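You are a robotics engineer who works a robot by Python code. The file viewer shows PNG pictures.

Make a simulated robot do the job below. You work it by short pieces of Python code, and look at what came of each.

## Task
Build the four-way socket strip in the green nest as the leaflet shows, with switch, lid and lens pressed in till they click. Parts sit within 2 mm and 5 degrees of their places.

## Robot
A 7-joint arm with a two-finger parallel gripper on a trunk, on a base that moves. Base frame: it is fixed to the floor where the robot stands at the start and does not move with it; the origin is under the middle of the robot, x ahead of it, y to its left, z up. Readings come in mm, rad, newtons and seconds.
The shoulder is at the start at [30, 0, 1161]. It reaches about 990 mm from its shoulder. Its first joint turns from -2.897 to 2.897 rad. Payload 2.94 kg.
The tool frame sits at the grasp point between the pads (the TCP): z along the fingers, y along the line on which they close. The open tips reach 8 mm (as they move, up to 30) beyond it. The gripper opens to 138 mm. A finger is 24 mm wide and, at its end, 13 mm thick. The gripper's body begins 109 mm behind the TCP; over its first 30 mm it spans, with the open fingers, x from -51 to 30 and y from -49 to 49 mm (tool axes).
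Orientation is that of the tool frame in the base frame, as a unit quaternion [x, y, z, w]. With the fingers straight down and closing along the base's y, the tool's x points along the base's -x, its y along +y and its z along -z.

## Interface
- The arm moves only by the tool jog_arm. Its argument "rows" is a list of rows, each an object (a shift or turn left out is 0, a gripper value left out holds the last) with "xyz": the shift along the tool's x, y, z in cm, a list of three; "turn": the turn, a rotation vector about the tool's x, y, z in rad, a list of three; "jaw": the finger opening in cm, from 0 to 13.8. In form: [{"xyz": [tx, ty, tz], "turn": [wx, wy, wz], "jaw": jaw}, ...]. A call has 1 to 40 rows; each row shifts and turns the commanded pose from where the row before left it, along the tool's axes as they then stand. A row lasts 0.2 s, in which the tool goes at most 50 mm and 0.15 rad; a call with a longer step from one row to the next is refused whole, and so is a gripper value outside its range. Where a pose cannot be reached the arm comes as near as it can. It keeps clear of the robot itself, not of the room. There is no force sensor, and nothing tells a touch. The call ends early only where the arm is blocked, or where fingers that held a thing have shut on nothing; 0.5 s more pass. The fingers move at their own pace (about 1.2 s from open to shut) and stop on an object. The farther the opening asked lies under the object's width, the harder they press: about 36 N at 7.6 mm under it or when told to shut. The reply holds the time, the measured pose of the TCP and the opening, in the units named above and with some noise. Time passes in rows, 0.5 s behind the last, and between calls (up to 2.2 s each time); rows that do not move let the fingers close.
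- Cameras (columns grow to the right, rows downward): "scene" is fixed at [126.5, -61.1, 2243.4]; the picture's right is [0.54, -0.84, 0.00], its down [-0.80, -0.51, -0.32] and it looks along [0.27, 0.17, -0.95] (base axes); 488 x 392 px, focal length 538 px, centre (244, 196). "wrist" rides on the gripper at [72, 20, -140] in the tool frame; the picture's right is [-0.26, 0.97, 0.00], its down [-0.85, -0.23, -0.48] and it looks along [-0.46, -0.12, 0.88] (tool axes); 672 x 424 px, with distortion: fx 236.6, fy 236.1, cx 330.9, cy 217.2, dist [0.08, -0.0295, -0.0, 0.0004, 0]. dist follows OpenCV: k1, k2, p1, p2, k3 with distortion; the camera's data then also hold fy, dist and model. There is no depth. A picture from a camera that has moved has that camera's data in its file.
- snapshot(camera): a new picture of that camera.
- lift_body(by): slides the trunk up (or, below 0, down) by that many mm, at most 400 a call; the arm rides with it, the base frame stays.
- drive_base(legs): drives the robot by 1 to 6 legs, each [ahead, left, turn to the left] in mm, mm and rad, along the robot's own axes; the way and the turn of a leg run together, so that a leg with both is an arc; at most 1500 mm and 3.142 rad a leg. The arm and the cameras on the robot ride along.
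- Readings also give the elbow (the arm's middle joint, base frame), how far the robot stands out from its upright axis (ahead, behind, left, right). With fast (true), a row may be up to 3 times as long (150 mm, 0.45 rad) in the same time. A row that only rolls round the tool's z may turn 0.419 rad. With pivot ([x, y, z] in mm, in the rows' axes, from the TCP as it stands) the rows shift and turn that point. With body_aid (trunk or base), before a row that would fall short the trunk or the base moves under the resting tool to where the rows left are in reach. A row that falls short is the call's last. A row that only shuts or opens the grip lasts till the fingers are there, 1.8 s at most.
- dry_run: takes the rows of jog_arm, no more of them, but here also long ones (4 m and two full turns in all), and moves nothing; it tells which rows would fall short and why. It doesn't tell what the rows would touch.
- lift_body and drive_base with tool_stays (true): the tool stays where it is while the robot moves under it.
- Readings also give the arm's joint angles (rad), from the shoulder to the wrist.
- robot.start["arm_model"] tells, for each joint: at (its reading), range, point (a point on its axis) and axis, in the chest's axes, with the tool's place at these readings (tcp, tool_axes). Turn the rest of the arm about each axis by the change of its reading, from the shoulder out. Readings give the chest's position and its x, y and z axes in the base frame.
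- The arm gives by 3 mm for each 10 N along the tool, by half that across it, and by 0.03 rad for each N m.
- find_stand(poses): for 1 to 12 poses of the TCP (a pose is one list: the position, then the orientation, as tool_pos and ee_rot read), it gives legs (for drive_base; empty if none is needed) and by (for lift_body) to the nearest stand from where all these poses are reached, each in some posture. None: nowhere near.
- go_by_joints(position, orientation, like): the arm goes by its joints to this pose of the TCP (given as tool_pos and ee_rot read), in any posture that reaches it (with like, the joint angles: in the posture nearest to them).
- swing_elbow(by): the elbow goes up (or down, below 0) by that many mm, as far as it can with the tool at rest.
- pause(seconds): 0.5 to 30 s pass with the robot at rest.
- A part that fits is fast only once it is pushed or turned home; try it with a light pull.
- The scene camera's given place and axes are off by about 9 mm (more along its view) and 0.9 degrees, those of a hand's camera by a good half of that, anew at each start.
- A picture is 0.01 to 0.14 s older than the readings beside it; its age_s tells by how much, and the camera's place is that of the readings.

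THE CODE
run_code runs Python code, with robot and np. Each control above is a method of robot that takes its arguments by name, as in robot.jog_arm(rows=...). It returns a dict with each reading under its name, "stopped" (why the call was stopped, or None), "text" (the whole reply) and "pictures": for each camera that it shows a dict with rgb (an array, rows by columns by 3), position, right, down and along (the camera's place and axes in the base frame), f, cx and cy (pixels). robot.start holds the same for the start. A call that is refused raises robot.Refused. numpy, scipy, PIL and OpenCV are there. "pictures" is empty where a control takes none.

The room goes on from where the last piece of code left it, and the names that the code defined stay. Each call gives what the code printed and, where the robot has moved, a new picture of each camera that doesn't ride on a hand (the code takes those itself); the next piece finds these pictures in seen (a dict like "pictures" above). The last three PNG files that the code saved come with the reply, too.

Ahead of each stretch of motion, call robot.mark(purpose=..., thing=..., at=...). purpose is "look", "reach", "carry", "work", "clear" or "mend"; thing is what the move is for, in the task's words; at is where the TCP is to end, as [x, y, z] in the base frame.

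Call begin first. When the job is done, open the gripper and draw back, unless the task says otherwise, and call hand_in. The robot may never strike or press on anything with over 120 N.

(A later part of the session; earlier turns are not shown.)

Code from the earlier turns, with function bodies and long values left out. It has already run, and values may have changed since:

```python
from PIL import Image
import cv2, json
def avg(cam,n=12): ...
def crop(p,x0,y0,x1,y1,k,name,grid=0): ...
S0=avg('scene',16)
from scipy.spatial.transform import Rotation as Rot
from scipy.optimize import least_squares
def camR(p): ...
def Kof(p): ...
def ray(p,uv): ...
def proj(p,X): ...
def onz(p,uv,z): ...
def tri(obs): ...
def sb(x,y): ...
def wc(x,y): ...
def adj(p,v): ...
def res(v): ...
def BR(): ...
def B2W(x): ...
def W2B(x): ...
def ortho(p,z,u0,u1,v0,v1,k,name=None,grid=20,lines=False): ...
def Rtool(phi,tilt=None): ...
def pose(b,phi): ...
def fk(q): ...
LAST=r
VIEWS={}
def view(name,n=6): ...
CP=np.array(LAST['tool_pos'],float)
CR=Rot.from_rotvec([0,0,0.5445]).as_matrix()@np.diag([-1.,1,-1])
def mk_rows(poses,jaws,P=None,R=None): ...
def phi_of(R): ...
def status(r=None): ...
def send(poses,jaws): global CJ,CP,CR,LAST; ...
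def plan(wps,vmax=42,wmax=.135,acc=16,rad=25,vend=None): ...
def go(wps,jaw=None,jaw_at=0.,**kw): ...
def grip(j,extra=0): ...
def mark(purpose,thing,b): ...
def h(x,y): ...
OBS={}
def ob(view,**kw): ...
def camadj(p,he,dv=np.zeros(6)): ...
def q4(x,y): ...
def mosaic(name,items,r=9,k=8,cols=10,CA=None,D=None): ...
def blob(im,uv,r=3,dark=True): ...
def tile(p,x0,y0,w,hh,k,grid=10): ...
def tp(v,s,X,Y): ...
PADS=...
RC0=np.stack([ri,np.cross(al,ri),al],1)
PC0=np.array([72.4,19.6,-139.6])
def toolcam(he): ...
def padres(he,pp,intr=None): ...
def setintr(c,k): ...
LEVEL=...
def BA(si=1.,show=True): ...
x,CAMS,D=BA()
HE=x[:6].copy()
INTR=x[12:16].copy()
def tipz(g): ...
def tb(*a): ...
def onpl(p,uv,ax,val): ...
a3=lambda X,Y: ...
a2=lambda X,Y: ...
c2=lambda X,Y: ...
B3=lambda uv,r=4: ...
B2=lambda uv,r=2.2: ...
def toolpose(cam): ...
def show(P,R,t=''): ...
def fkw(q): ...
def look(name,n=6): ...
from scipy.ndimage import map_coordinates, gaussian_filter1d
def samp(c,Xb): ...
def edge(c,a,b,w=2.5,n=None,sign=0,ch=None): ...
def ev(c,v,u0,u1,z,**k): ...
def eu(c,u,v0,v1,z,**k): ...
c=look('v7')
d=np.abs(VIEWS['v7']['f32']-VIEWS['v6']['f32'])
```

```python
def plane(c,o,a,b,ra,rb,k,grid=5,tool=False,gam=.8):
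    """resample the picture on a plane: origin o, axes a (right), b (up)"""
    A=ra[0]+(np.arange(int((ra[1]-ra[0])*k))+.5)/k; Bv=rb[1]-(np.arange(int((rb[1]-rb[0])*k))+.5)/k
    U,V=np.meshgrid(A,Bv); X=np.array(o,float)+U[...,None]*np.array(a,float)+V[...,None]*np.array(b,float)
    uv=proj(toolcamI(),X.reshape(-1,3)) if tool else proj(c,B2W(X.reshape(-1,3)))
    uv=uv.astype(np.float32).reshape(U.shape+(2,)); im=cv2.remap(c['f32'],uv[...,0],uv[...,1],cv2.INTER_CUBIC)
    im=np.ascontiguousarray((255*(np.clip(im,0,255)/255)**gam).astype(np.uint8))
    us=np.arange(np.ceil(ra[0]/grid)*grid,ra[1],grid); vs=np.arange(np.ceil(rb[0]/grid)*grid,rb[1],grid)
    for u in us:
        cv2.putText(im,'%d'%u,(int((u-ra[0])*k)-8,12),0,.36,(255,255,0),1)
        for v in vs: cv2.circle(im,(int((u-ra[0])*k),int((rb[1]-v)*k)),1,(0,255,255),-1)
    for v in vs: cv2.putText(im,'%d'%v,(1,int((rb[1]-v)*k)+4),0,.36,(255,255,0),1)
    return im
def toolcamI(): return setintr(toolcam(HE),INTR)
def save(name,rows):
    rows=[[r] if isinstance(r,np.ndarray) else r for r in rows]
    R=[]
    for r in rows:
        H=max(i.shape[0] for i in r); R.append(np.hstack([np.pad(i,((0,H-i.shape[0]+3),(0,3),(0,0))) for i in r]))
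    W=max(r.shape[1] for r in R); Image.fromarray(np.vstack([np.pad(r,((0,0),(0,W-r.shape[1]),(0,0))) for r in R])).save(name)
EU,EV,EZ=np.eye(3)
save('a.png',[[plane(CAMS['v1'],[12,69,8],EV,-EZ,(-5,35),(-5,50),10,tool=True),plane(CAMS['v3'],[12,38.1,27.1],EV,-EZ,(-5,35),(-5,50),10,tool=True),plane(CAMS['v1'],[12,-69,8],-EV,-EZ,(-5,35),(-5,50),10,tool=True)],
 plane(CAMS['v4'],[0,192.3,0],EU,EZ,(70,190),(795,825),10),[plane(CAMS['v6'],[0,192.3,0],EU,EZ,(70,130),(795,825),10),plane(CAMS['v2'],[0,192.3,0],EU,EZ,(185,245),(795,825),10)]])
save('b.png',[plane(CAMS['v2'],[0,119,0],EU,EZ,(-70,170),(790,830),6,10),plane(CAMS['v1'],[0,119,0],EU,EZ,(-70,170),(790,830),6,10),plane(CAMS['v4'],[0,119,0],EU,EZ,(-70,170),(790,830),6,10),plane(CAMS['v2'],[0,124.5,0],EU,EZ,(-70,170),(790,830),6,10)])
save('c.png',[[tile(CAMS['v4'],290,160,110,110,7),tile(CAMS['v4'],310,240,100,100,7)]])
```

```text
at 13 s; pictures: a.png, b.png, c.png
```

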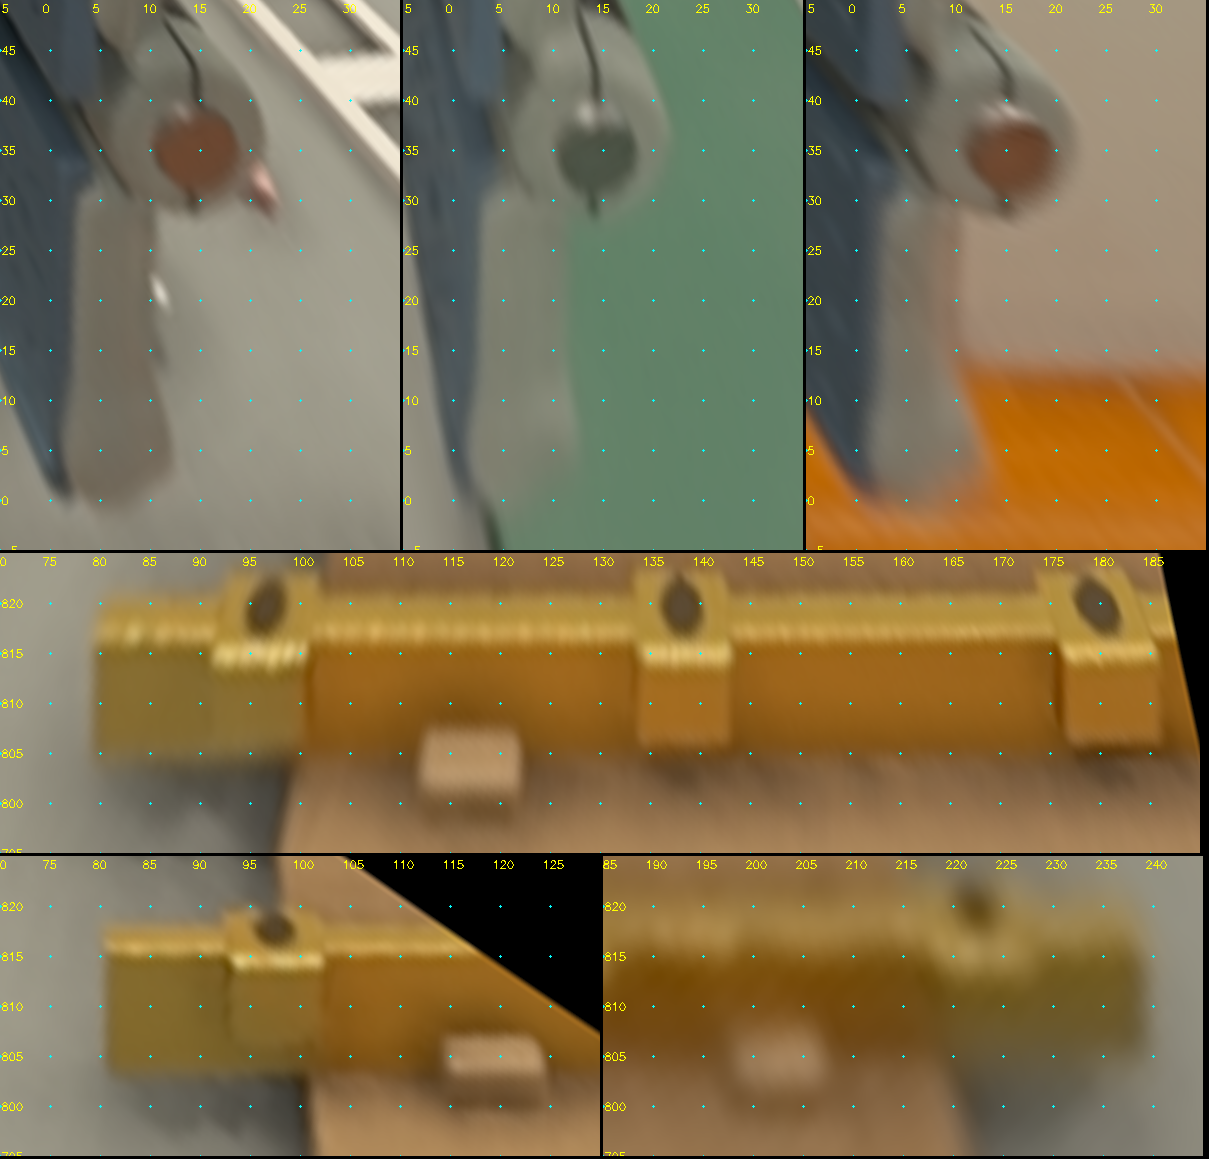

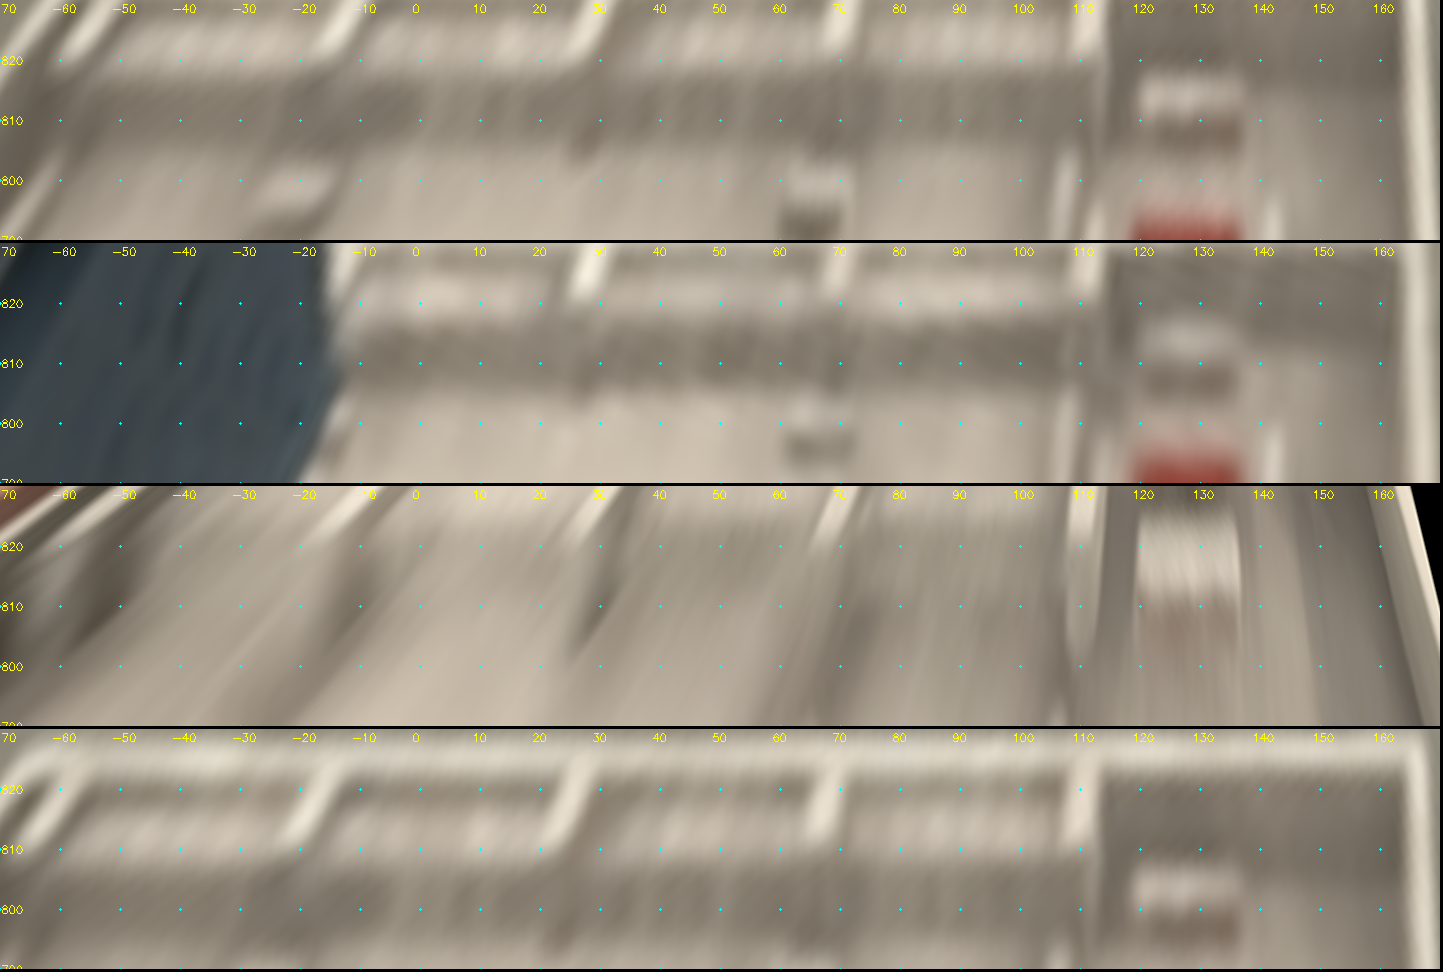

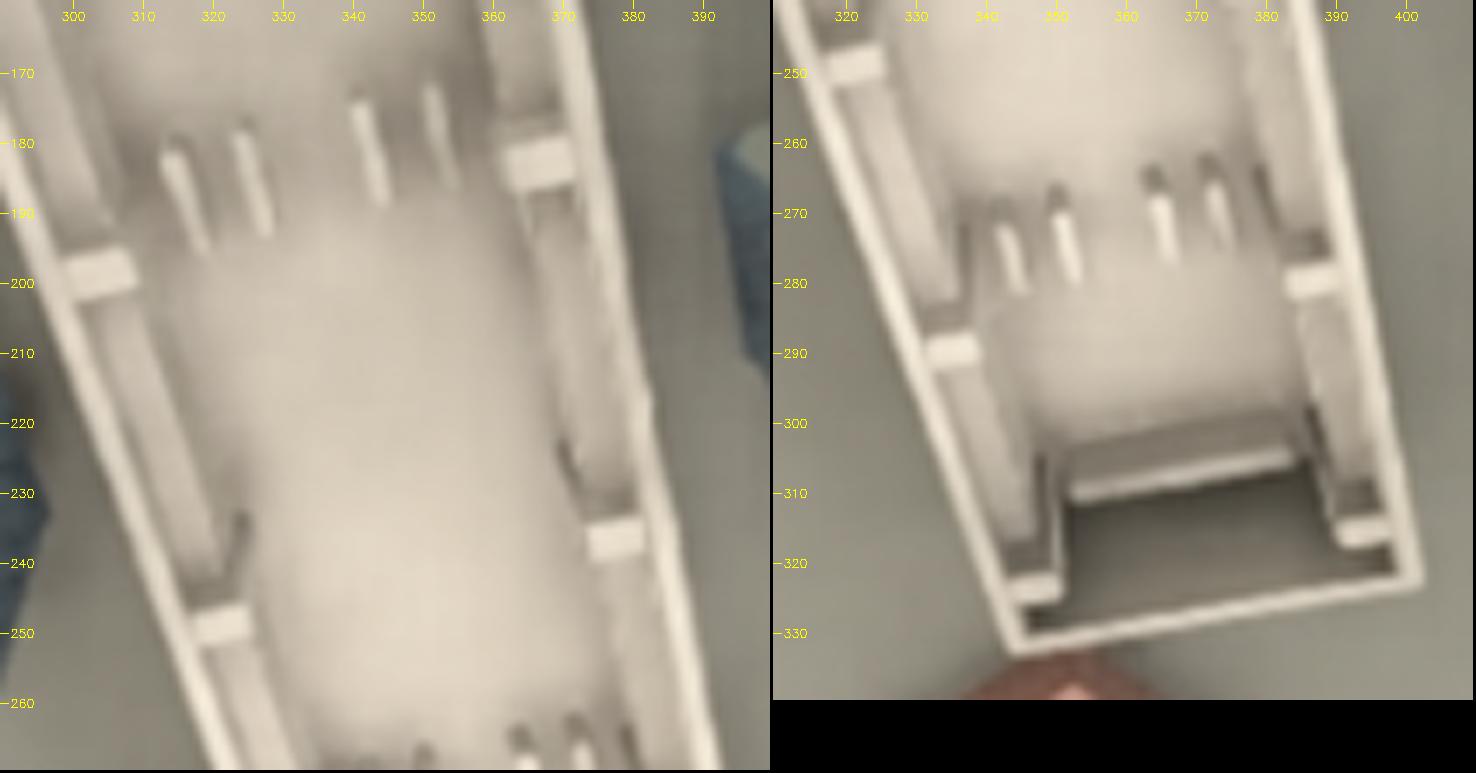

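```python
save('a.png',[plane(CAMS['v0'],[0,-42,0],EU,EZ,(20,170),(790,830),8),plane(CAMS['v4'],[0,42,0],EU,EZ,(20,170),(790,830),8),plane(CAMS['v4'],[0,-27.7,0],EU,EZ,(20,170),(790,830),8),
 [plane(CAMS['v3'],[-119,0,0],EV,EZ,(-30,30),(790,830),8),plane(CAMS['v1'],[-119,0,0],EV,EZ,(-30,30),(790,830),8),plane(CAMS['v0'],[0,74,0],EU,EZ,(130,180),(790,830),8)]])
```

```text
at 13 s; pictures: a.png
```

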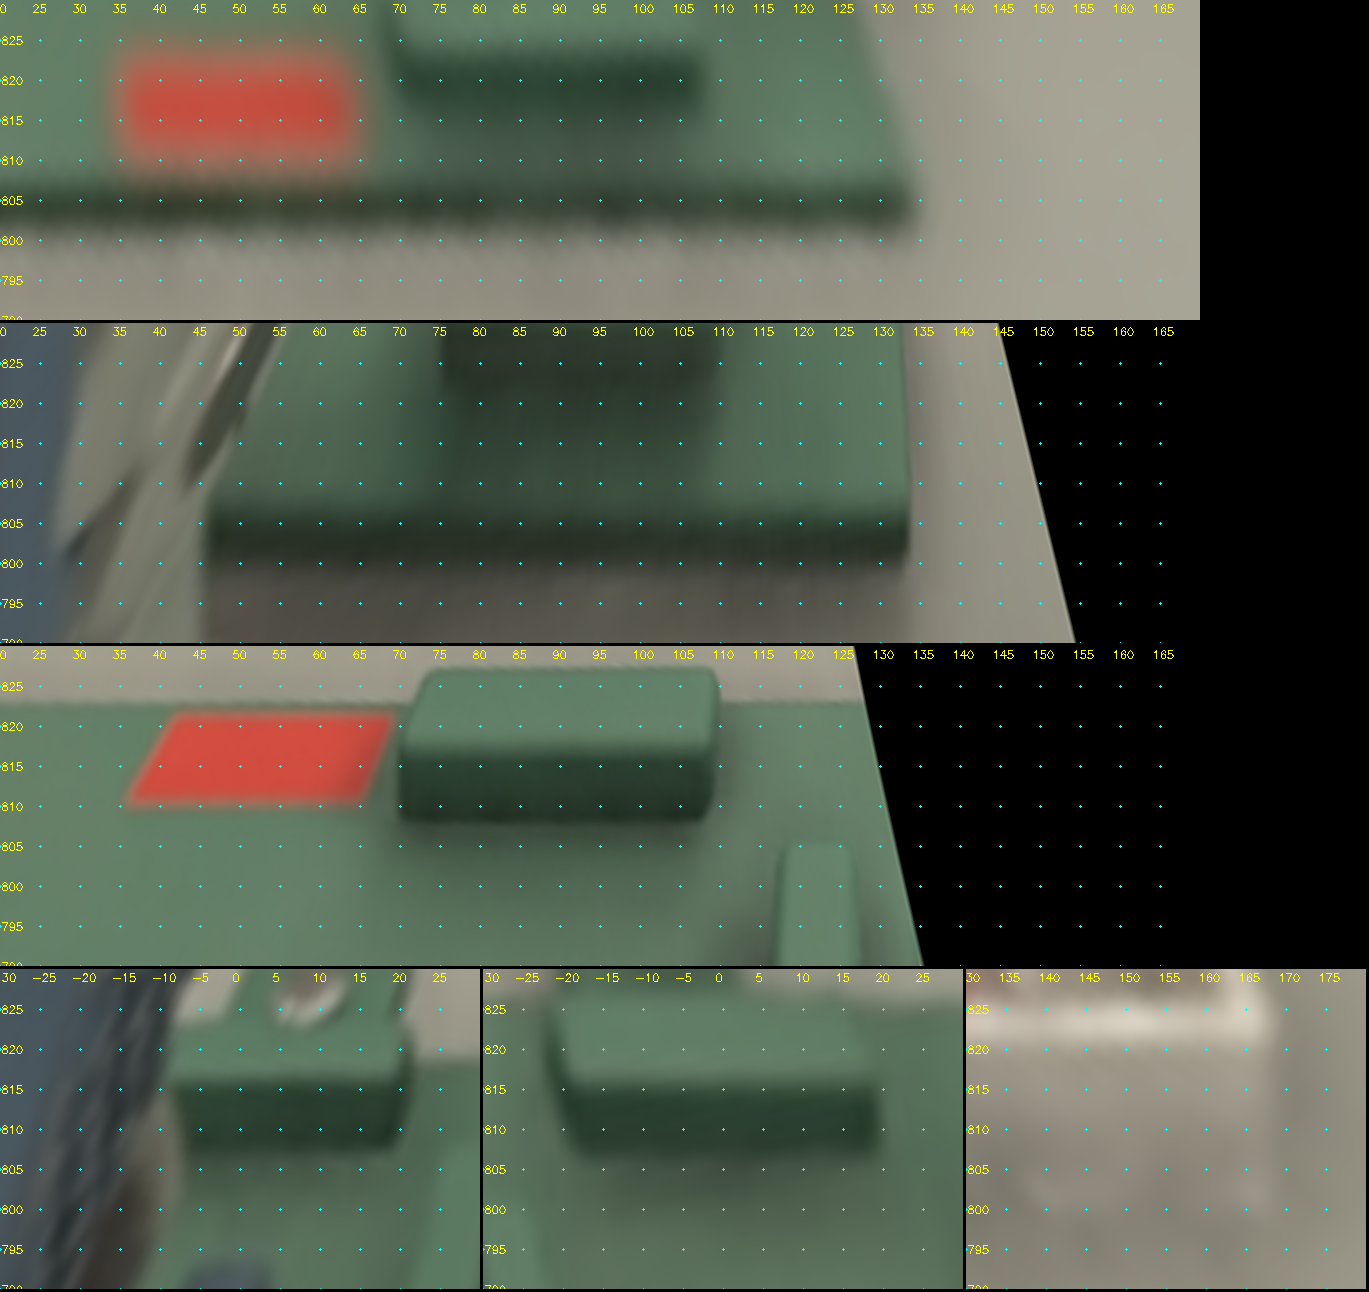

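```python
def Rt(phi,pitch=0.,roll=0.):
    # pitch>0: tool +x end rises; roll about tool x (deg)
    return Rtool(phi)@Rot.from_rotvec([np.radians(roll),np.radians(pitch),0]).as_matrix()
print(BR().T@Rt(180,3.7))
send([(B2W([0.9,0.5,841.3]),CR),(B2W([0.9,0.5,841.3]),CR),(B2W([0.9,0.5,841.3]),CR)],[None,None,70])
c=look('v8')
for z in (829,830):
    print(z,[ev(c,26.5,a,b,z,sign=-1) for a,b in((-115,-92),(-80,-50),(25,60),(70,110))],[ev(c,-26.5,a,b,z,sign=1) for a,b in((-115,-92),(-80,-50),(20,40),(70,100))],eu(c,-117.5,-20,20,z,sign=1,w=4),eu(c,117.5,15,25,z,sign=-1))
print('nest',ev(c,41.6,-125,-85,806),ev(c,41.6,80,110,806),ev(c,-41.6,-130,-120,806),ev(c,-41.6,25,33,806),'mark',eu(c,35,-38,-33,806.3,w=4),eu(c,65,-38,-33,806.3,w=4))
crop(c,0,0,672,424,2,'a.png',40)
```

```text
[[ 0.998 -0.     0.065]
 [-0.    -1.    -0.   ]
 [ 0.065  0.    -0.998]]
t 14.0 stopped None | meas [  2.164   0.392 841.3  ] phi -179.66 zax [ 0.005 -0.004 -1.   ] gw 69.9 | cmd [  0.9   0.5 841.3] phi -179.92 | q [0.22, 0.658, 0.148, 2.115, -0.25, 0.387, -1.433] chest z 1161.1
pic [  1.223  -0.213 841.519] phi -179.74 zax [ 2.728 -4.433]
fk  [  1.142  -0.115 841.111] phi -179.74 zax [ 3.138 -2.414]
829 [28.02, 28.18, 28.43, 28.55] [-26.77, -26.69, -26.44, -26.33] -121.11 118.93
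830 [27.73, 27.89, 28.15, 28.27] [-26.65, -26.58, -26.33, -26.22] -119.72 118.64
nest 42.0 42.67 -42.25 -42.07 mark 34.05 64.63
at 14 s; pictures: scene, a.png
```

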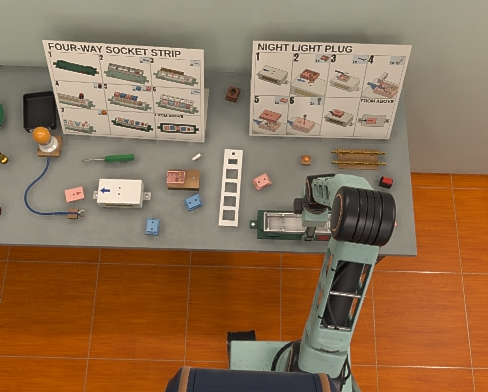

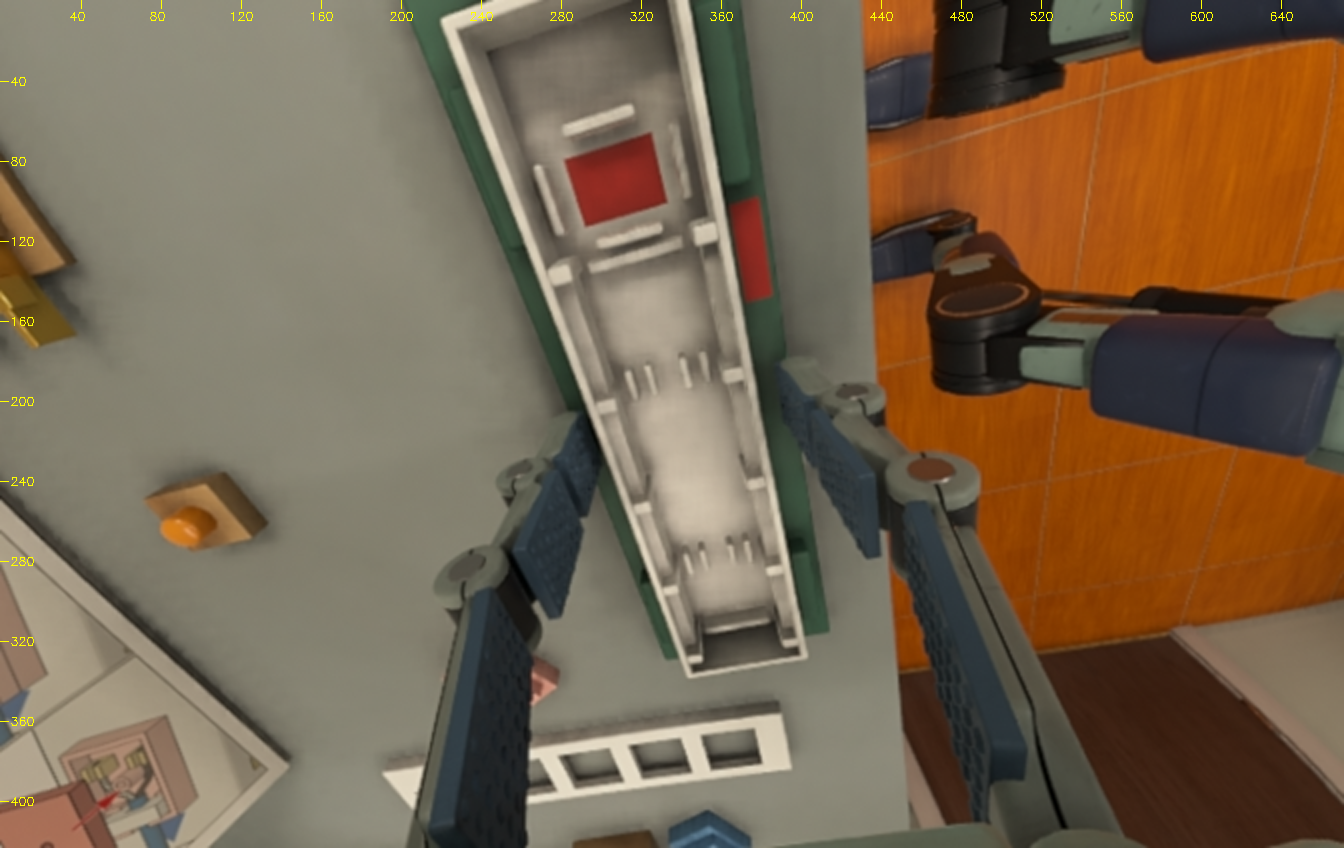

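```python
mark('reach','brass rail',[94.5,193.7,842])
r=go([([0.9,0.5,885],Rtool(180.08)),([95,194.3,885],Rt(180.1,3.7)),([95,194.3,856],Rt(180.1,3.7))],jaw=16,jaw_at=.9,vmax=38,acc=13)
c=look('v9')
crop(c,0,0,672,424,2,'a.png',40)
save('b.png',[plane(c,[0,0,817],EU,EV,(70,250),(170,240),8,10)])
```

```text
t 16.7 stopped None | meas [ 92.67  194.974 855.8  ] phi -179.87 zax [ 0.064  0.    -0.998] gw 15.5 | cmd [ 95.  194.3 856. ] phi -179.90 | q [0.279, 0.993, 0.143, 1.293, -0.244, 0.86, -1.604] chest z 1161.4
pic [ 96.156 193.594 858.602] phi -179.81 zax [63.599  1.42 ]
fk  [ 95.667 194.152 857.025] phi -179.77 zax [66.207  2.69 ]
at 17 s; pictures: scene, a.png, b.png
```

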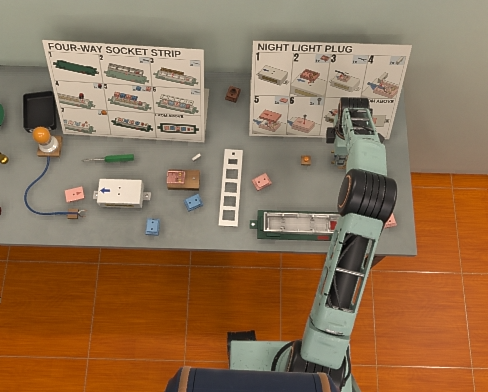

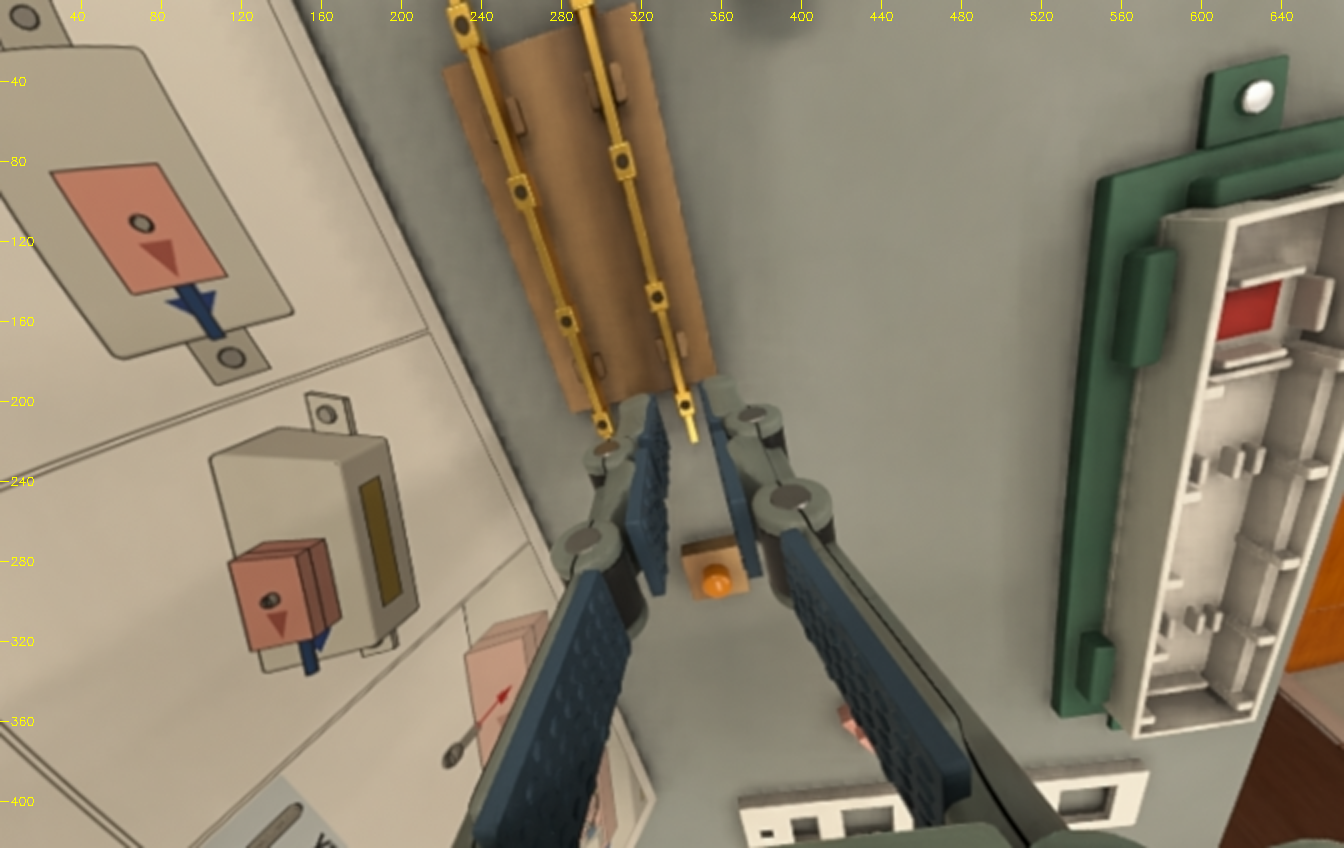

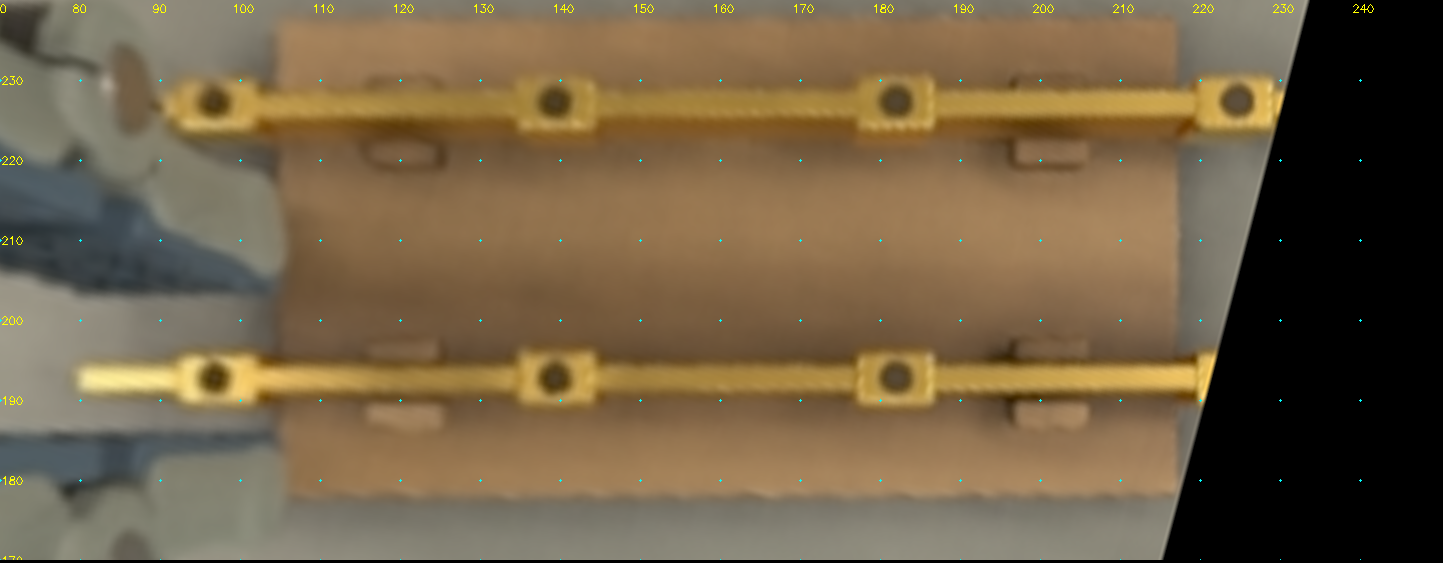

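```python
A=tb('v9',h(326,414),'v3',h(52,313)); Bq=tb('v2',h(304,589),'v9',h(24,16),'v1',h(681,662)); Cq=tb('v4',h(123,772),'v3',h(237,628),'v2',h(609,707),'v1',h(932,632)); print(A,Bq,Cq)
nL=np.cross(Bq[0]-A[0],Cq[0]-A[0]); nL/=np.linalg.norm(nL); print(nL)
print(tb('v2',h(335,499),'v1',h(656,600),'v0',wc(368,985)),tb('v2',h(777,673),'v6',h(307,731),'v8',h(290,767)))
Dq=tb('v2',h(241,801),'v1',h(745,799)); print(Dq)
```

```text
(array([133.788, 306.573, 845.435]), [0.04, 0.04]) (array([236.288, 305.641, 863.076]), [0.3, 1.46, 1.27]) (array([ -2.949, 309.385, 870.429]), [1.35, 1.2, 0.71, 2.44])
[-0.015 -0.999  0.032]
(array([255.432, 276.184, 805.364]), [1.23, 1.17, 0.15]) (array([-159.703,  270.92 ,  807.371]), [0.31, 1.71, 1.46])
(array([195.923, 352.755, 962.108]), [0.68, 0.68])
at 17 s; pictures: none, as the robot has not moved
```

```python
LP0=np.array([-159.7,271.,806.5]); La=np.array([415.1,5.2,0]); La/=np.linalg.norm(La); Lb=Dq[0]-LP0; Lb-=La*(Lb@La); Lb/=np.linalg.norm(Lb)
def rect(c,k=1.5):
    U,V=np.meshgrid(np.arange(int(420*k))/k,np.arange(int(260*k))/k); X=B2W((LP0+U[...,None]*La+V[...,None]*Lb).reshape(-1,3))
    uv=proj(c,X); cc=(X-c['position'])@camR(c); bad=(cc[:,2]<1)|(np.hypot(cc[:,0],cc[:,1])>1.6*cc[:,2]); uv[bad]=-10
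    uv=uv.astype(np.float32).reshape(U.shape+(2,)); return cv2.remap(c['f32'],uv[...,0],uv[...,1],cv2.INTER_CUBIC)
vs=['v0','v1','v2','v3','v4','v6','v8','v9']
RL={v:rect(CAMS[v]) for v in vs}
save('a.png',[[cv2.resize(np.clip(RL[v],0,255).astype(np.uint8)[::-1],None,fx=.75,fy=.75) for v in vs[i:i+3]] for i in (0,3,6)])
```

```text
at 17 s; pictures: a.png
```

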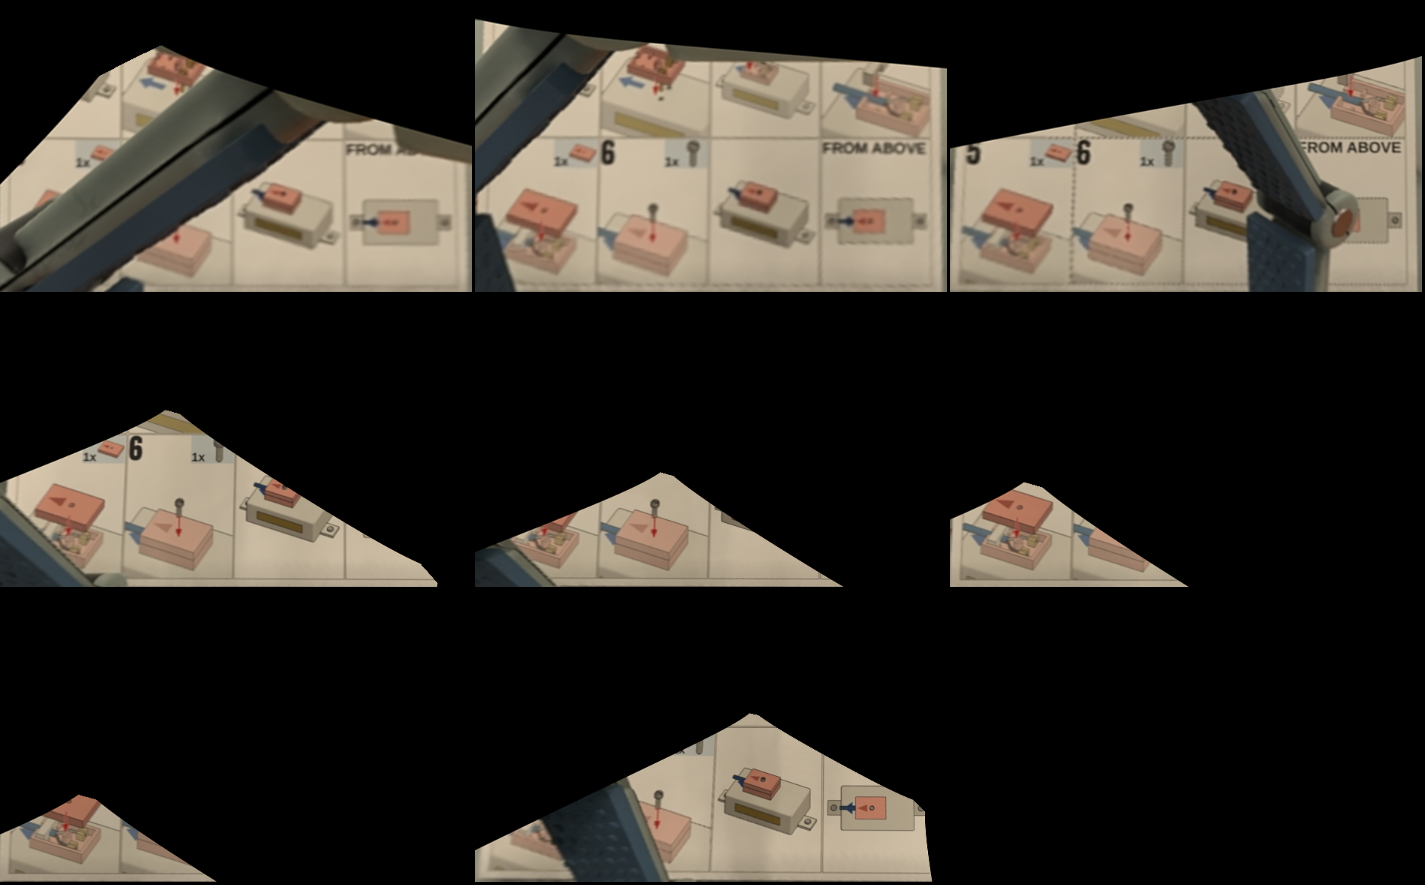

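```python
def patch(c,X,a,b,r,k):
    s=np.arange(-int(r*k),int(r*k)+1)/k; U,V=np.meshgrid(s,s); P=B2W((np.array(X)+U[...,None]*a+V[...,None]*b).reshape(-1,3))
    cc=(P-c['position'])@camR(c)
    if (cc[:,2]<1).any() or (np.hypot(cc[:,0],cc[:,1])>1.65*cc[:,2]).any(): return None
    uv=proj(c,P).astype(np.float32).reshape(U.shape+(2,))
    return cv2.remap(c['f32'],uv[...,0],uv[...,1],cv2.INTER_CUBIC)
def match(c,X,a,b,tpl,r,k,srch,blur=0):
    im=patch(c,X,a,b,r+srch,k)
    if im is None or im.max()==0: return None,0
    if blur: im=cv2.GaussianBlur(im,(0,0),blur*k)
    m=cv2.matchTemplate(im,tpl,cv2.TM_CCOEFF_NORMED); j,i=np.unravel_index(m.argmax(),m.shape)
    if not(0<i<m.shape[1]-1 and 0<j<m.shape[0]-1): return None,0
    w=m[j-1:j+2,i-1:i+2].astype(float); g=np.array([w[1,2]-w[1,0],w[2,1]-w[0,1]])/2; hxy=(w[2,2]+w[0,0]-w[0,2]-w[2,0])/4
    H=np.array([[w[1,2]+w[1,0]-2*w[1,1],hxy],[hxy,w[2,1]+w[0,1]-2*w[1,1]]])
    if abs(np.linalg.det(H))<1e-14: return None,0
    d=(np.array([i,j])-np.clip(np.linalg.solve(H,g),-1,1)-(np.array(m.shape[::-1])-1)/2)/k
    return proj(c,B2W(np.array(X)+d[0]*a+d[1]*b))[0],float(m[j,i])
allv=['v%d'%i for i in range(10)]
g=cv2.GaussianBlur(RL['v1'].mean(2),(0,0),1.5); mask=np.zeros(g.shape,np.uint8); mask[15:215,55:605]=1
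fp=cv2.goodFeaturesToTrack(g,26,.02,24,mask=mask,blockSize=15).reshape(-1,2)/1.5
for k in list(OBS):
    if k.startswith('L'): del OBS[k]
for i,(a,b) in enumerate(fp):
    X=LP0+a*La+b*Lb; tpl=patch(CAMS['v1'],X,La,Lb,11,2)
    for v in allv:
        uv,sc=match(CAMS[v],X,La,Lb,tpl,11,2,8,blur={'v0':0,'v1':0,'v2':.6}.get(v,.9))
        if sc>.94: ob(v,**{'L%d'%i:uv})
# holes
def disc(r,k,rad):
    s=np.arange(-int(r*k),int(r*k)+1)/k; U,V=np.meshgrid(s,s); return np.repeat(cv2.GaussianBlur((np.hypot(U,V)>rad).astype(np.float32),(0,0),.5*k)[...,None],3,2)
def hole(c,X,r,rad,srch,col=(1,1,1)):
    return match(c,X,EU,EV,disc(r,5,rad)*np.array(col,np.float32),r,5,srch)
for j,vv in enumerate((193.4,227.7)):
    for i in range(4):
        for v in ['v2','v3','v4','v5','v6','v7','v9']:
            uv,sc=hole(CAMS[v],[96.6+42.3*i,vv,817],2.8,1.9,2.5,(1,.8,.2))
            if sc>.7: ob(v,**{'r%d%d'%(j,i):uv})
for k,X in dict(p2h1=W2B(D['p2h1']),p2h2=W2B(D['p2h2']),pinkh1=W2B(D['pinkh1']),pinkh2=W2B(D['pinkh2']),b2h1=W2B(D['b2h1']),b2h2=W2B(D['b2h2']),b1h1=onpl(CAMS['v6'],h(700,821),2,817)[0],b1h2=onpl(CAMS['v6'],h(718,831),2,817)[0]).items():
    for v in allv:
        uv,sc=hole(CAMS[v],[X[0],X[1],817],5,2.4,5,(1,.8,.7) if k[0]=='p' else (.7,.9,1))
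        if sc>.75: ob(v,**{k:uv})
def rectfit(c,u0,u1,v0,v1,z,m=1.5,**k): return eu(c,u0,v0+m,v1-m,z,**k),eu(c,u1,v0+m,v1-m,z,**k),ev(c,v0,u0+m,u1-m,z,**k),ev(c,v1,u0+m,u1-m,z,**k)
del OBS['redmark']
for v in ['v0','v1','v2','v3','v4','v5','v8','v7']:
    a=rectfit(CAMS[v],35,65,-40,-30.3,808); print(v,a)
    ob(v,mk1=proj(CAMS[v],B2W([a[0],a[2],808]))[0],mk2=proj(CAMS[v],B2W([a[1],a[2],808]))[0])
    if v not in('v7','v8'): ob(v,mk3=proj(CAMS[v],B2W([a[0],a[3],808]))[0],mk4=proj(CAMS[v],B2W([a[1],a[3],808]))[0])
print({k:' '.join(OBS[k]) for k in OBS})
save('a.png',[[tile(CAMS['v9'],300,180,90,70,10),tile(CAMS['v8'],262,195,50,70,10)]])
```

```text
v0 (35.6, 65.75, -41.86, -30.25)
v1 (35.58, 65.91, -39.94, -29.89)
v2 (35.16, 65.7, -39.33, -30.01)
v3 (35.2, 65.35, -38.44, -29.34)
v4 (34.12, 64.32, -38.62, -29.49)
v5 (34.84, 65.13, -40.04, -30.88)
v8 (34.49, 64.74, -39.3, -28.66)
v7 (35.52, 65.68, -39.54, -28.98)
{'screwL': 'S0 v0 v1 v3', 'screwR': 'S0 v0 v1 v2 v3', 'lidc1': 'S0 v0 v1 v3', 'lidc2': 'S0 v0 v1 v3', 'lidc3': 'S0 v0 v2 v3', 'lidhole': 'S0 v0 v2 v3', 'pinkh1': 'S0 v0 v1 v2', 'pinkh2': 'S0 v0 v1 v2', 'baseC1': 'S0 v0 v1 v2 v3', 'baseC2': 'S0 v0 v1 v2 v3', 'baseC3': 'v3 v2 S0', 'baseC4': 'v3 v2 S0', 'lidc4': 'v3 v2 S0', 'p2h1': 'v3 v2 S0 v4 v5', 'p2h2': 'v3 v2 S0 v4 v5', 'rp1': 'v3 v2', 'rp2': 'v3 v2', 'rp3': 'v3 v2', 'rp4': 'v3 v2', 'n1': 'v3 v2 v1 v0 S0', 'n2': 'v3 v2 v1 v0 S0', 'n4': 'v3 v1 S0', 'n3': 'v2 v1 v0 S0', 'b2h1': 'v2 S0', 'b2h2': 'v2 S0', 'L0': 'v1 v2 v3', 'L1': 'v1 v2', 'L2': 'v1 v2 v3 v4 v5 v9', 'L3': 'v1 v2 v3', 'L4': 'v1 v2', 'L5': 'v0 v1', 'L6': 'v1', 'L7': 'v1 v2 v3 v9', 'L8': 'v1 v2', 'L9': 'v1 v2 v3 v4 v5', 'L10': 'v1 v2', 'L11': 'v0 v1 v9', 'L12': 'v1 v2 v3', 'L13': 'v1 v2 v6 v7 v8', 'L14': 'v0 v1 v2', 'L15': 'v0 v1 v2 v3 v9', 'L16': 'v0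 v1 v9', 'L17': 'v1 v2 v3', 'L18': 'v0 v1 v9', 'L19': 'v1 v2 v3 v4 v5', 'L20': 'v0 v1 v9', 'L21': 'v1 v2 v3 v6 v7 v8', 'L22': 'v0 v1 v3 v9', 'L23': 'v1 v2 v3', 'L24': 'v1 v2 v3', 'L25': 'v1', 'r00': 'v2 v3 v4 v5 v6 v9', 'r01': 'v3 v4 v5 v9', 'r02': 'v2 v3 v4 v5 v9', 'r03': 'v2', 'r10': 'v2 v3 v4 v5 v9', 'r11': 'v3 v4 v5 v9', 'r12': 'v3 v4 v5 v9', 'r13': 'v2 v9', 'b1h1': 'v3 v6', 'b1h2': 'v3 v6', 'mk1': 'v0 v1 v2 v3 v4 v5 v8 v7', 'mk2': 'v0 v1 v2 v3 v4 v5 v8 v7', 'mk3': 'v0 v1 v2 v3 v4 v5', 'mk4': 'v0 v1 v2 v3 v4 v5'}
at 17 s; pictures: a.png
```

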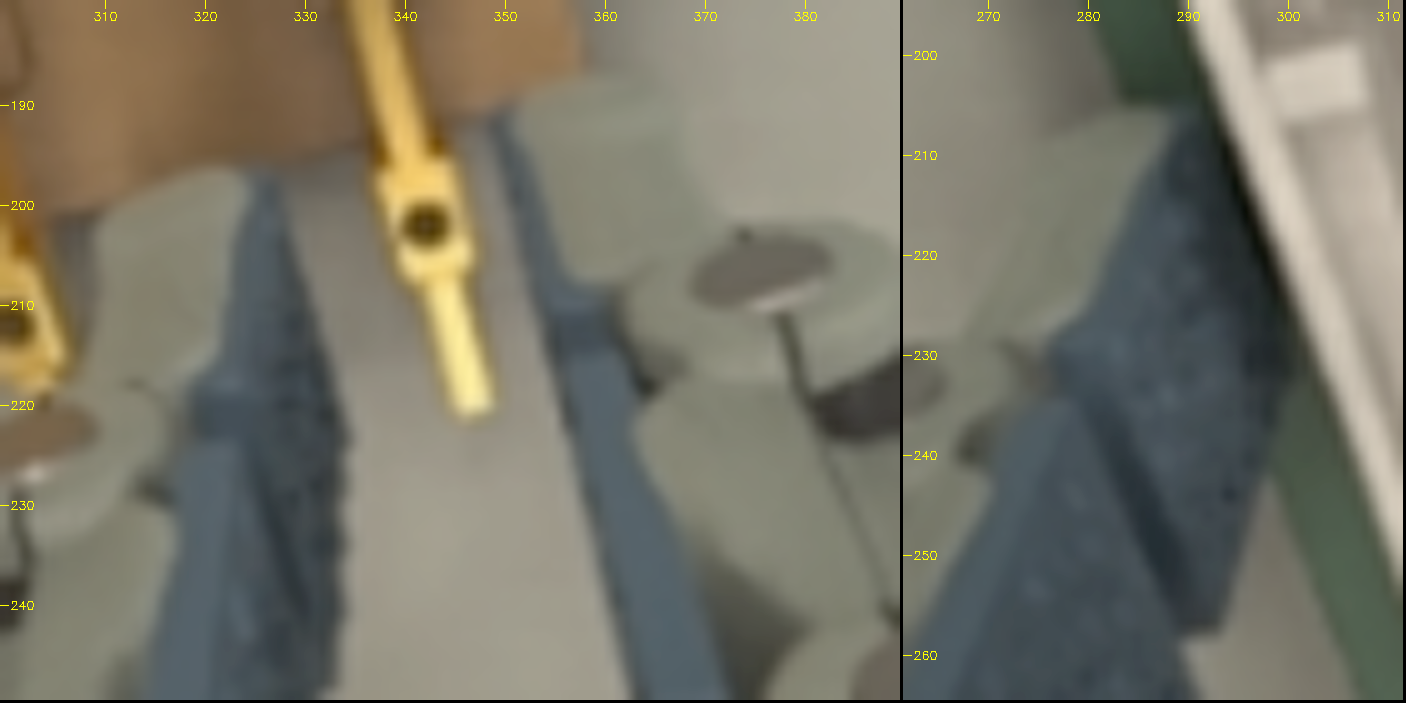

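```python
nan=(np.nan,np.nan)
PADS['v9']=(15.7,[(327.1,196.6),(334.8,223.2),nan,nan],[(348.3,190.7),nan,nan,nan])
ob('v9',screwR=h(1257,97))
LEVEL+= [['r%d%d'%(j,i) for j in (0,1) for i in range(4)],['mk1','mk2','mk3','mk4']]; LEVEL[2]+=['b1h1','b1h2']
def orth(R):
    U,_,Vt=np.linalg.svd(R); return U@Vt
pcs=[];rcs=[]
for v,p in VIEWS.items():
    R=Rot.from_quat(p['ee_rot']).as_matrix(); pcs.append(R.T@(p['position']-p['tool_pos'])); rcs.append(Rot.from_matrix(RC0.T@R.T@orth(camR(p))).as_rotvec())
print(np.array(pcs),np.median(pcs,0),np.mean(rcs,0)*1000,np.std(rcs,0)*1000)
def picpose(p):
    R=orth(camR(p))@RC0.T; return p['position']-R@PC0,R
def camof(p,P,R,he=None,intr=None):
    tc=toolcam(HE if he is None else he); q=dict(p); q['position']=P+R@tc['position']; q['right'],q['down'],q['along']=(R@camR(tc)).T
    return setintr(q,INTR if intr is None else intr)
def priors(p):
    L=[picpose(p),(p['tool_pos'],Rot.from_quat(p['ee_rot']).as_matrix())]
    if 'q' in p: L.append(fkw(p['q']))
    return L
def sig(k,v): return .5 if v=='S0' else (.17 if (k[0] in 'Lrpb' and not k.startswith(('rp','base'))) or k.startswith('mk') else .5)
def BA2(show_=True):
    global HE,INTR,D,FKB,PP
    vn=[v for v in VIEWS if sum(v in o and len(o)>1 for o in OBS.values())>=2]; pn=[k for k in OBS if sum(v in vn or v=='S0' for v in OBS[k])>1]
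    X0=np.array([tri([(CAMS[v],uv) for v,uv in OBS[k].items()])[0] for k in pn])
    PR={v:priors(VIEWS[v]) for v in vn}
    npd=5+len(PADS); a0=16+npd+3; a1=a0+6*len(vn)
    IDX={v:([i for i,k in enumerate(pn) if v in OBS[k]]) for v in vn+['S0']}
    UV={v:np.array([OBS[pn[i]][v] for i in IDX[v]]) for v in IDX}; SG={v:np.array([sig(pn[i],v) for i in IDX[v]])[:,None] for v in IDX}
    DP={v:np.array([np.r_[Rot.from_matrix(R@PR[v][0][1].T).as_rotvec(),P-PR[v][0][0]] for P,R in PR[v]]) for v in vn}
    LI=[[pn.index(a) for a in g if a in pn] for g in LEVEL]
    def un(x):
        cams={}
        for i,v in enumerate(vn):
            d=x[a0+6*i:a0+6+6*i]; P,R=PR[v][0]; cams[v]=camof(VIEWS[v],P+d[3:],Rot.from_rotvec(d[:3]).as_matrix()@R,x[:6],x[12:16])
        cams['S0']=adj(S0,x[6:12]); return cams,x[a1:].reshape(-1,3)
    def res(x):
        cams,X=un(x); r=[((proj(c,X[IDX[v]])-UV[v])/SG[v]).ravel() for v,c in cams.items()]
        r+=[x[:3]/.008,x[3:6]/6,x[6:9]/.014,x[9:12]/14,x[12:16]/np.array([.005,1.5,1.5,.004]),padres(x[:6],x[16:a0-3],x[12:16]),x[a0-3:a0]/1.]
        for i,v in enumerate(vn):
            e=DP[v]-x[a0+6*i:a0+6+6*i]
            if len(e)>2: e[2,3:]-=x[a0-3:a0]
            r.append((e/np.r_[[.0013]*3,[.6]*3]).ravel())
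        for g in LI:
            if len(g)>1: z=X[g,2]; r.append((z-z.mean())/.1)
        return np.concatenate(r)
    o=least_squares(res,np.r_[HE,-.014,-.009,-.011,9,-6,24,INTR,12,32.4,.3,1.2,11.6,[tipz(g[0]) for g in PADS.values()],0,0,0,np.zeros(6*len(vn)),X0.ravel()],loss='soft_l1',f_scale=1.5,x_scale='jac',max_nfev=40)
    cams,X=un(o.x); sd=np.sqrt(np.diag(np.linalg.inv(o.jac.T@o.jac))); D=dict(zip(pn,X)); CAMS.update(cams); HE=o.x[:6];INTR=o.x[12:16];FKB=o.x[a0-3:a0]; PP=o.x[16:a0-3]
    print('cost',o.cost,len(o.fun)-len(o.x),'he',HE,'sd',sd[:6],'cam',toolcam(HE)['position'],'\nintr',INTR,sd[12:16],'\npads',PP,sd[16:a0-3],'fkb',FKB)
    for i,v in enumerate(vn):
        e=proj(cams[v],X[IDX[v]])-UV[v]; show(*toolpose(cams[v]),'%s rms %.2f'%(v,np.sqrt((e**2).mean()))); print('     pic/rd/fk err',*((DP[v]-o.x[a0+6*i:a0+6+6*i])[:,3:]@BR()).round(1))
    if show_:
        for i,k in enumerate(pn):
            if k[0]!='L': print(k,W2B(D[k]),sd[a1+3*i:][:3])
BA2()
```

```text
[[  72.838   20.322 -138.4  ]
 [  73.532   18.783 -139.862]
 [  71.7     18.5   -138.9  ]
 [  72.247   19.565 -138.317]
 [  71.945   19.686 -140.222]
 [  73.21    20.644 -140.372]
 [  73.247   20.833 -138.914]
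 [  73.9     19.659 -140.681]
 [  71.706   20.276 -139.68 ]
 [  76.199   21.101 -142.081]] [  73.024   19.981 -139.771] [-0.584 -0.169  0.719] [1.101 1.135 0.887]
cost 135.28169604006257 497 he [ 0.005  0.002 -0.002 -8.353 -6.213  8.868] sd [0.001 0.001 0.001 0.188 0.329 0.763] cam [  75.789   11.865 -128.844] 
intr [-0.002 -0.663 -0.546 -0.001] [0.002 0.251 0.313 0.001] 
pads [11.946 32.316  0.301  1.286 11.653  7.947 21.029 27.129 27.78 ] [0.121 0.412 0.183 0.226 0.25  0.5   0.606 0.631 0.885] fkb [-0.452 -0.229 -0.121]
v1 rms 0.14 [ 159.048  -45.332 1055.601] phi 90.71 zax [-0.066  0.129]
     pic/rd/fk err [-0.1  0.  -0.9] [1.  0.3 0.2] [ 0.4 -0.5 -0.1]
v2 rms 0.22 [105.234  23.705 983.889] phi 135.28 zax [ 0.827 -4.855]
     pic/rd/fk err [0.9 0.1 0.4] [-0.4  0.5  0.2] [-0.4 -1.4 -0.6]
v0 rms 0.23 [  53.812 -269.268 1055.691] phi 59.51 zax [-0.082 -0.337]
     pic/rd/fk err [ 0.8 -0.4 -0.2] [-0.5 -0.4  0.5]
v3 rms 0.13 [ 47.027  96.062 895.21 ] phi -179.58 zax [-4.271 -4.507]
     pic/rd/fk err [-0.5  0.  -0.7] [-0.3 -0.1  0.6] [-0.5 -0.7 -0.2]
v4 rms 0.04 [ 49.176 100.681 836.288] phi -179.66 zax [-4.681 -4.991]
     pic/rd/fk err [-0.5  0.3  0.2] [-0.3  0.2 -0.4] [-0.3 -0.5 -0.3]
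v5 rms 0.03 [ 49.062 101.066 836.381] phi -179.72 zax [ 4.231 -0.166]
     pic/rd/fk err [ 0.3 -0.7  0.5] [-0.2  0.1 -0.4] [ 0.3 -1.  -0.4]
v6 rms 0.03 [ -0.731   0.455 857.552] phi -179.81 zax [-3.445 -4.786]
     pic/rd/fk err [ 0.6 -0.5 -0.6] [-0.4  0.7  0.1] [-0.2 -1.1 -0.2]
v7 rms 0.03 [  0.103   0.782 844.418] phi -179.74 zax [ 1.735 -4.128]
     pic/rd/fk err [ 0.7 -0.1  0. ] [-0.6 -0.3 -1.2] [-0.2  0.3  0.2]
v8 rms 0.04 [  1.452  -0.383 841.068] phi -179.73 zax [ 3.743 -4.492]
     pic/rd/fk err [-0.2  0.2  0.5] [0.7 0.8 0.2] [-0.4  0.3  0.1]
v9 rms 0.11 [ 94.89  194.387 856.567] phi -179.79 zax [64.697  1.384]
     pic/rd/fk err [ 1.3 -0.8  2. ] [-2.2  0.6 -0.8] [ 0.8 -0.2  0.5]
screwL [-147.346   -0.352  804.998] [0.518 0.605 0.838]
screwR [147.193   0.193 805.016] [0.364 0.381 0.835]
lidc1 [-244.673   -7.061  806.251] [0.623 0.8   0.869]
lidc2 [-191.273   -8.805  806.238] [0.556 0.673 0.868]
lidc3 [-235.938  228.543  806.228] [0.736 1.057 0.871]
lidhole [-209.876  213.269  807.205] [0.673 1.276 1.176]
pinkh1 [233.947  35.348 816.383] [0.367 0.397 0.811]
pinkh2 [238.848  17.08  816.392] [0.366 0.396 0.811]
baseC1 [167.357 127.671 822.467] [0.442 0.452 0.96 ]
baseC2 [167.355  74.021 822.475] [0.375 0.417 0.957]
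baseC3 [-68.119  73.78  822.467] [0.587 0.799 0.96 ]
baseC4 [-68.828 127.025 822.467] [0.565 0.861 0.96 ]
lidc4 [-183.079  224.835  806.246] [0.722 1.144 0.873]
p2h1 [-116.836  132.194  816.374] [0.342 0.583 0.809]
p2h2 [-133.1    122.608  816.379] [0.361 0.598 0.808]
rp1 [137.188 113.417 803.474] [0.503 0.483 1.415]
rp2 [137.121  87.974 803.479] [0.438 0.465 1.414]
rp3 [119.87   88.298 803.479] [0.423 0.469 1.414]
rp4 [119.903 113.827 803.478] [0.472 0.514 1.415]
n1 [133.746  41.342 805.166] [0.397 0.408 0.852]
n2 [134.121 -41.832 805.18 ] [0.396 0.408 0.85 ]
n4 [-135.305   41.525  805.174] [0.58  0.772 0.852]
n3 [-134.183  -41.732  805.173] [0.503 0.623 0.852]
b2h1 [-429.704   -7.615  816.389] [0.947 1.166 0.811]
b2h2 [-430.163  -26.871  816.385] [0.978 1.155 0.811]
r00 [ 96.638 193.375 817.699] [0.294 0.439 0.802]
r01 [138.608 193.423 817.705] [0.317 0.433 0.805]
r02 [180.6   193.532 817.71 ] [0.35  0.445 0.806]
r10 [ 96.555 227.352 817.647] [0.342 0.481 0.805]
r11 [138.564 227.411 817.66 ] [0.364 0.471 0.806]
r12 [180.585 227.512 817.683] [0.399 0.479 0.809]
r13 [222.494 227.53  817.667] [0.441 0.507 0.808]
b1h1 [-310.874   62.209  816.384] [0.669 0.934 0.812]
b1h2 [-327.778   53.61   816.38 ] [0.711 0.97  0.812]
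mk1 [ 34.734 -39.531 807.341] [0.247 0.264 0.726]
mk2 [ 65.053 -39.494 807.289] [0.24  0.273 0.726]
mk3 [ 34.815 -30.166 807.537] [0.25  0.266 0.726]
mk4 [ 65.145 -30.104 807.512] [0.24  0.273 0.725]
at 17 s; pictures: none, as the robot has not moved
```

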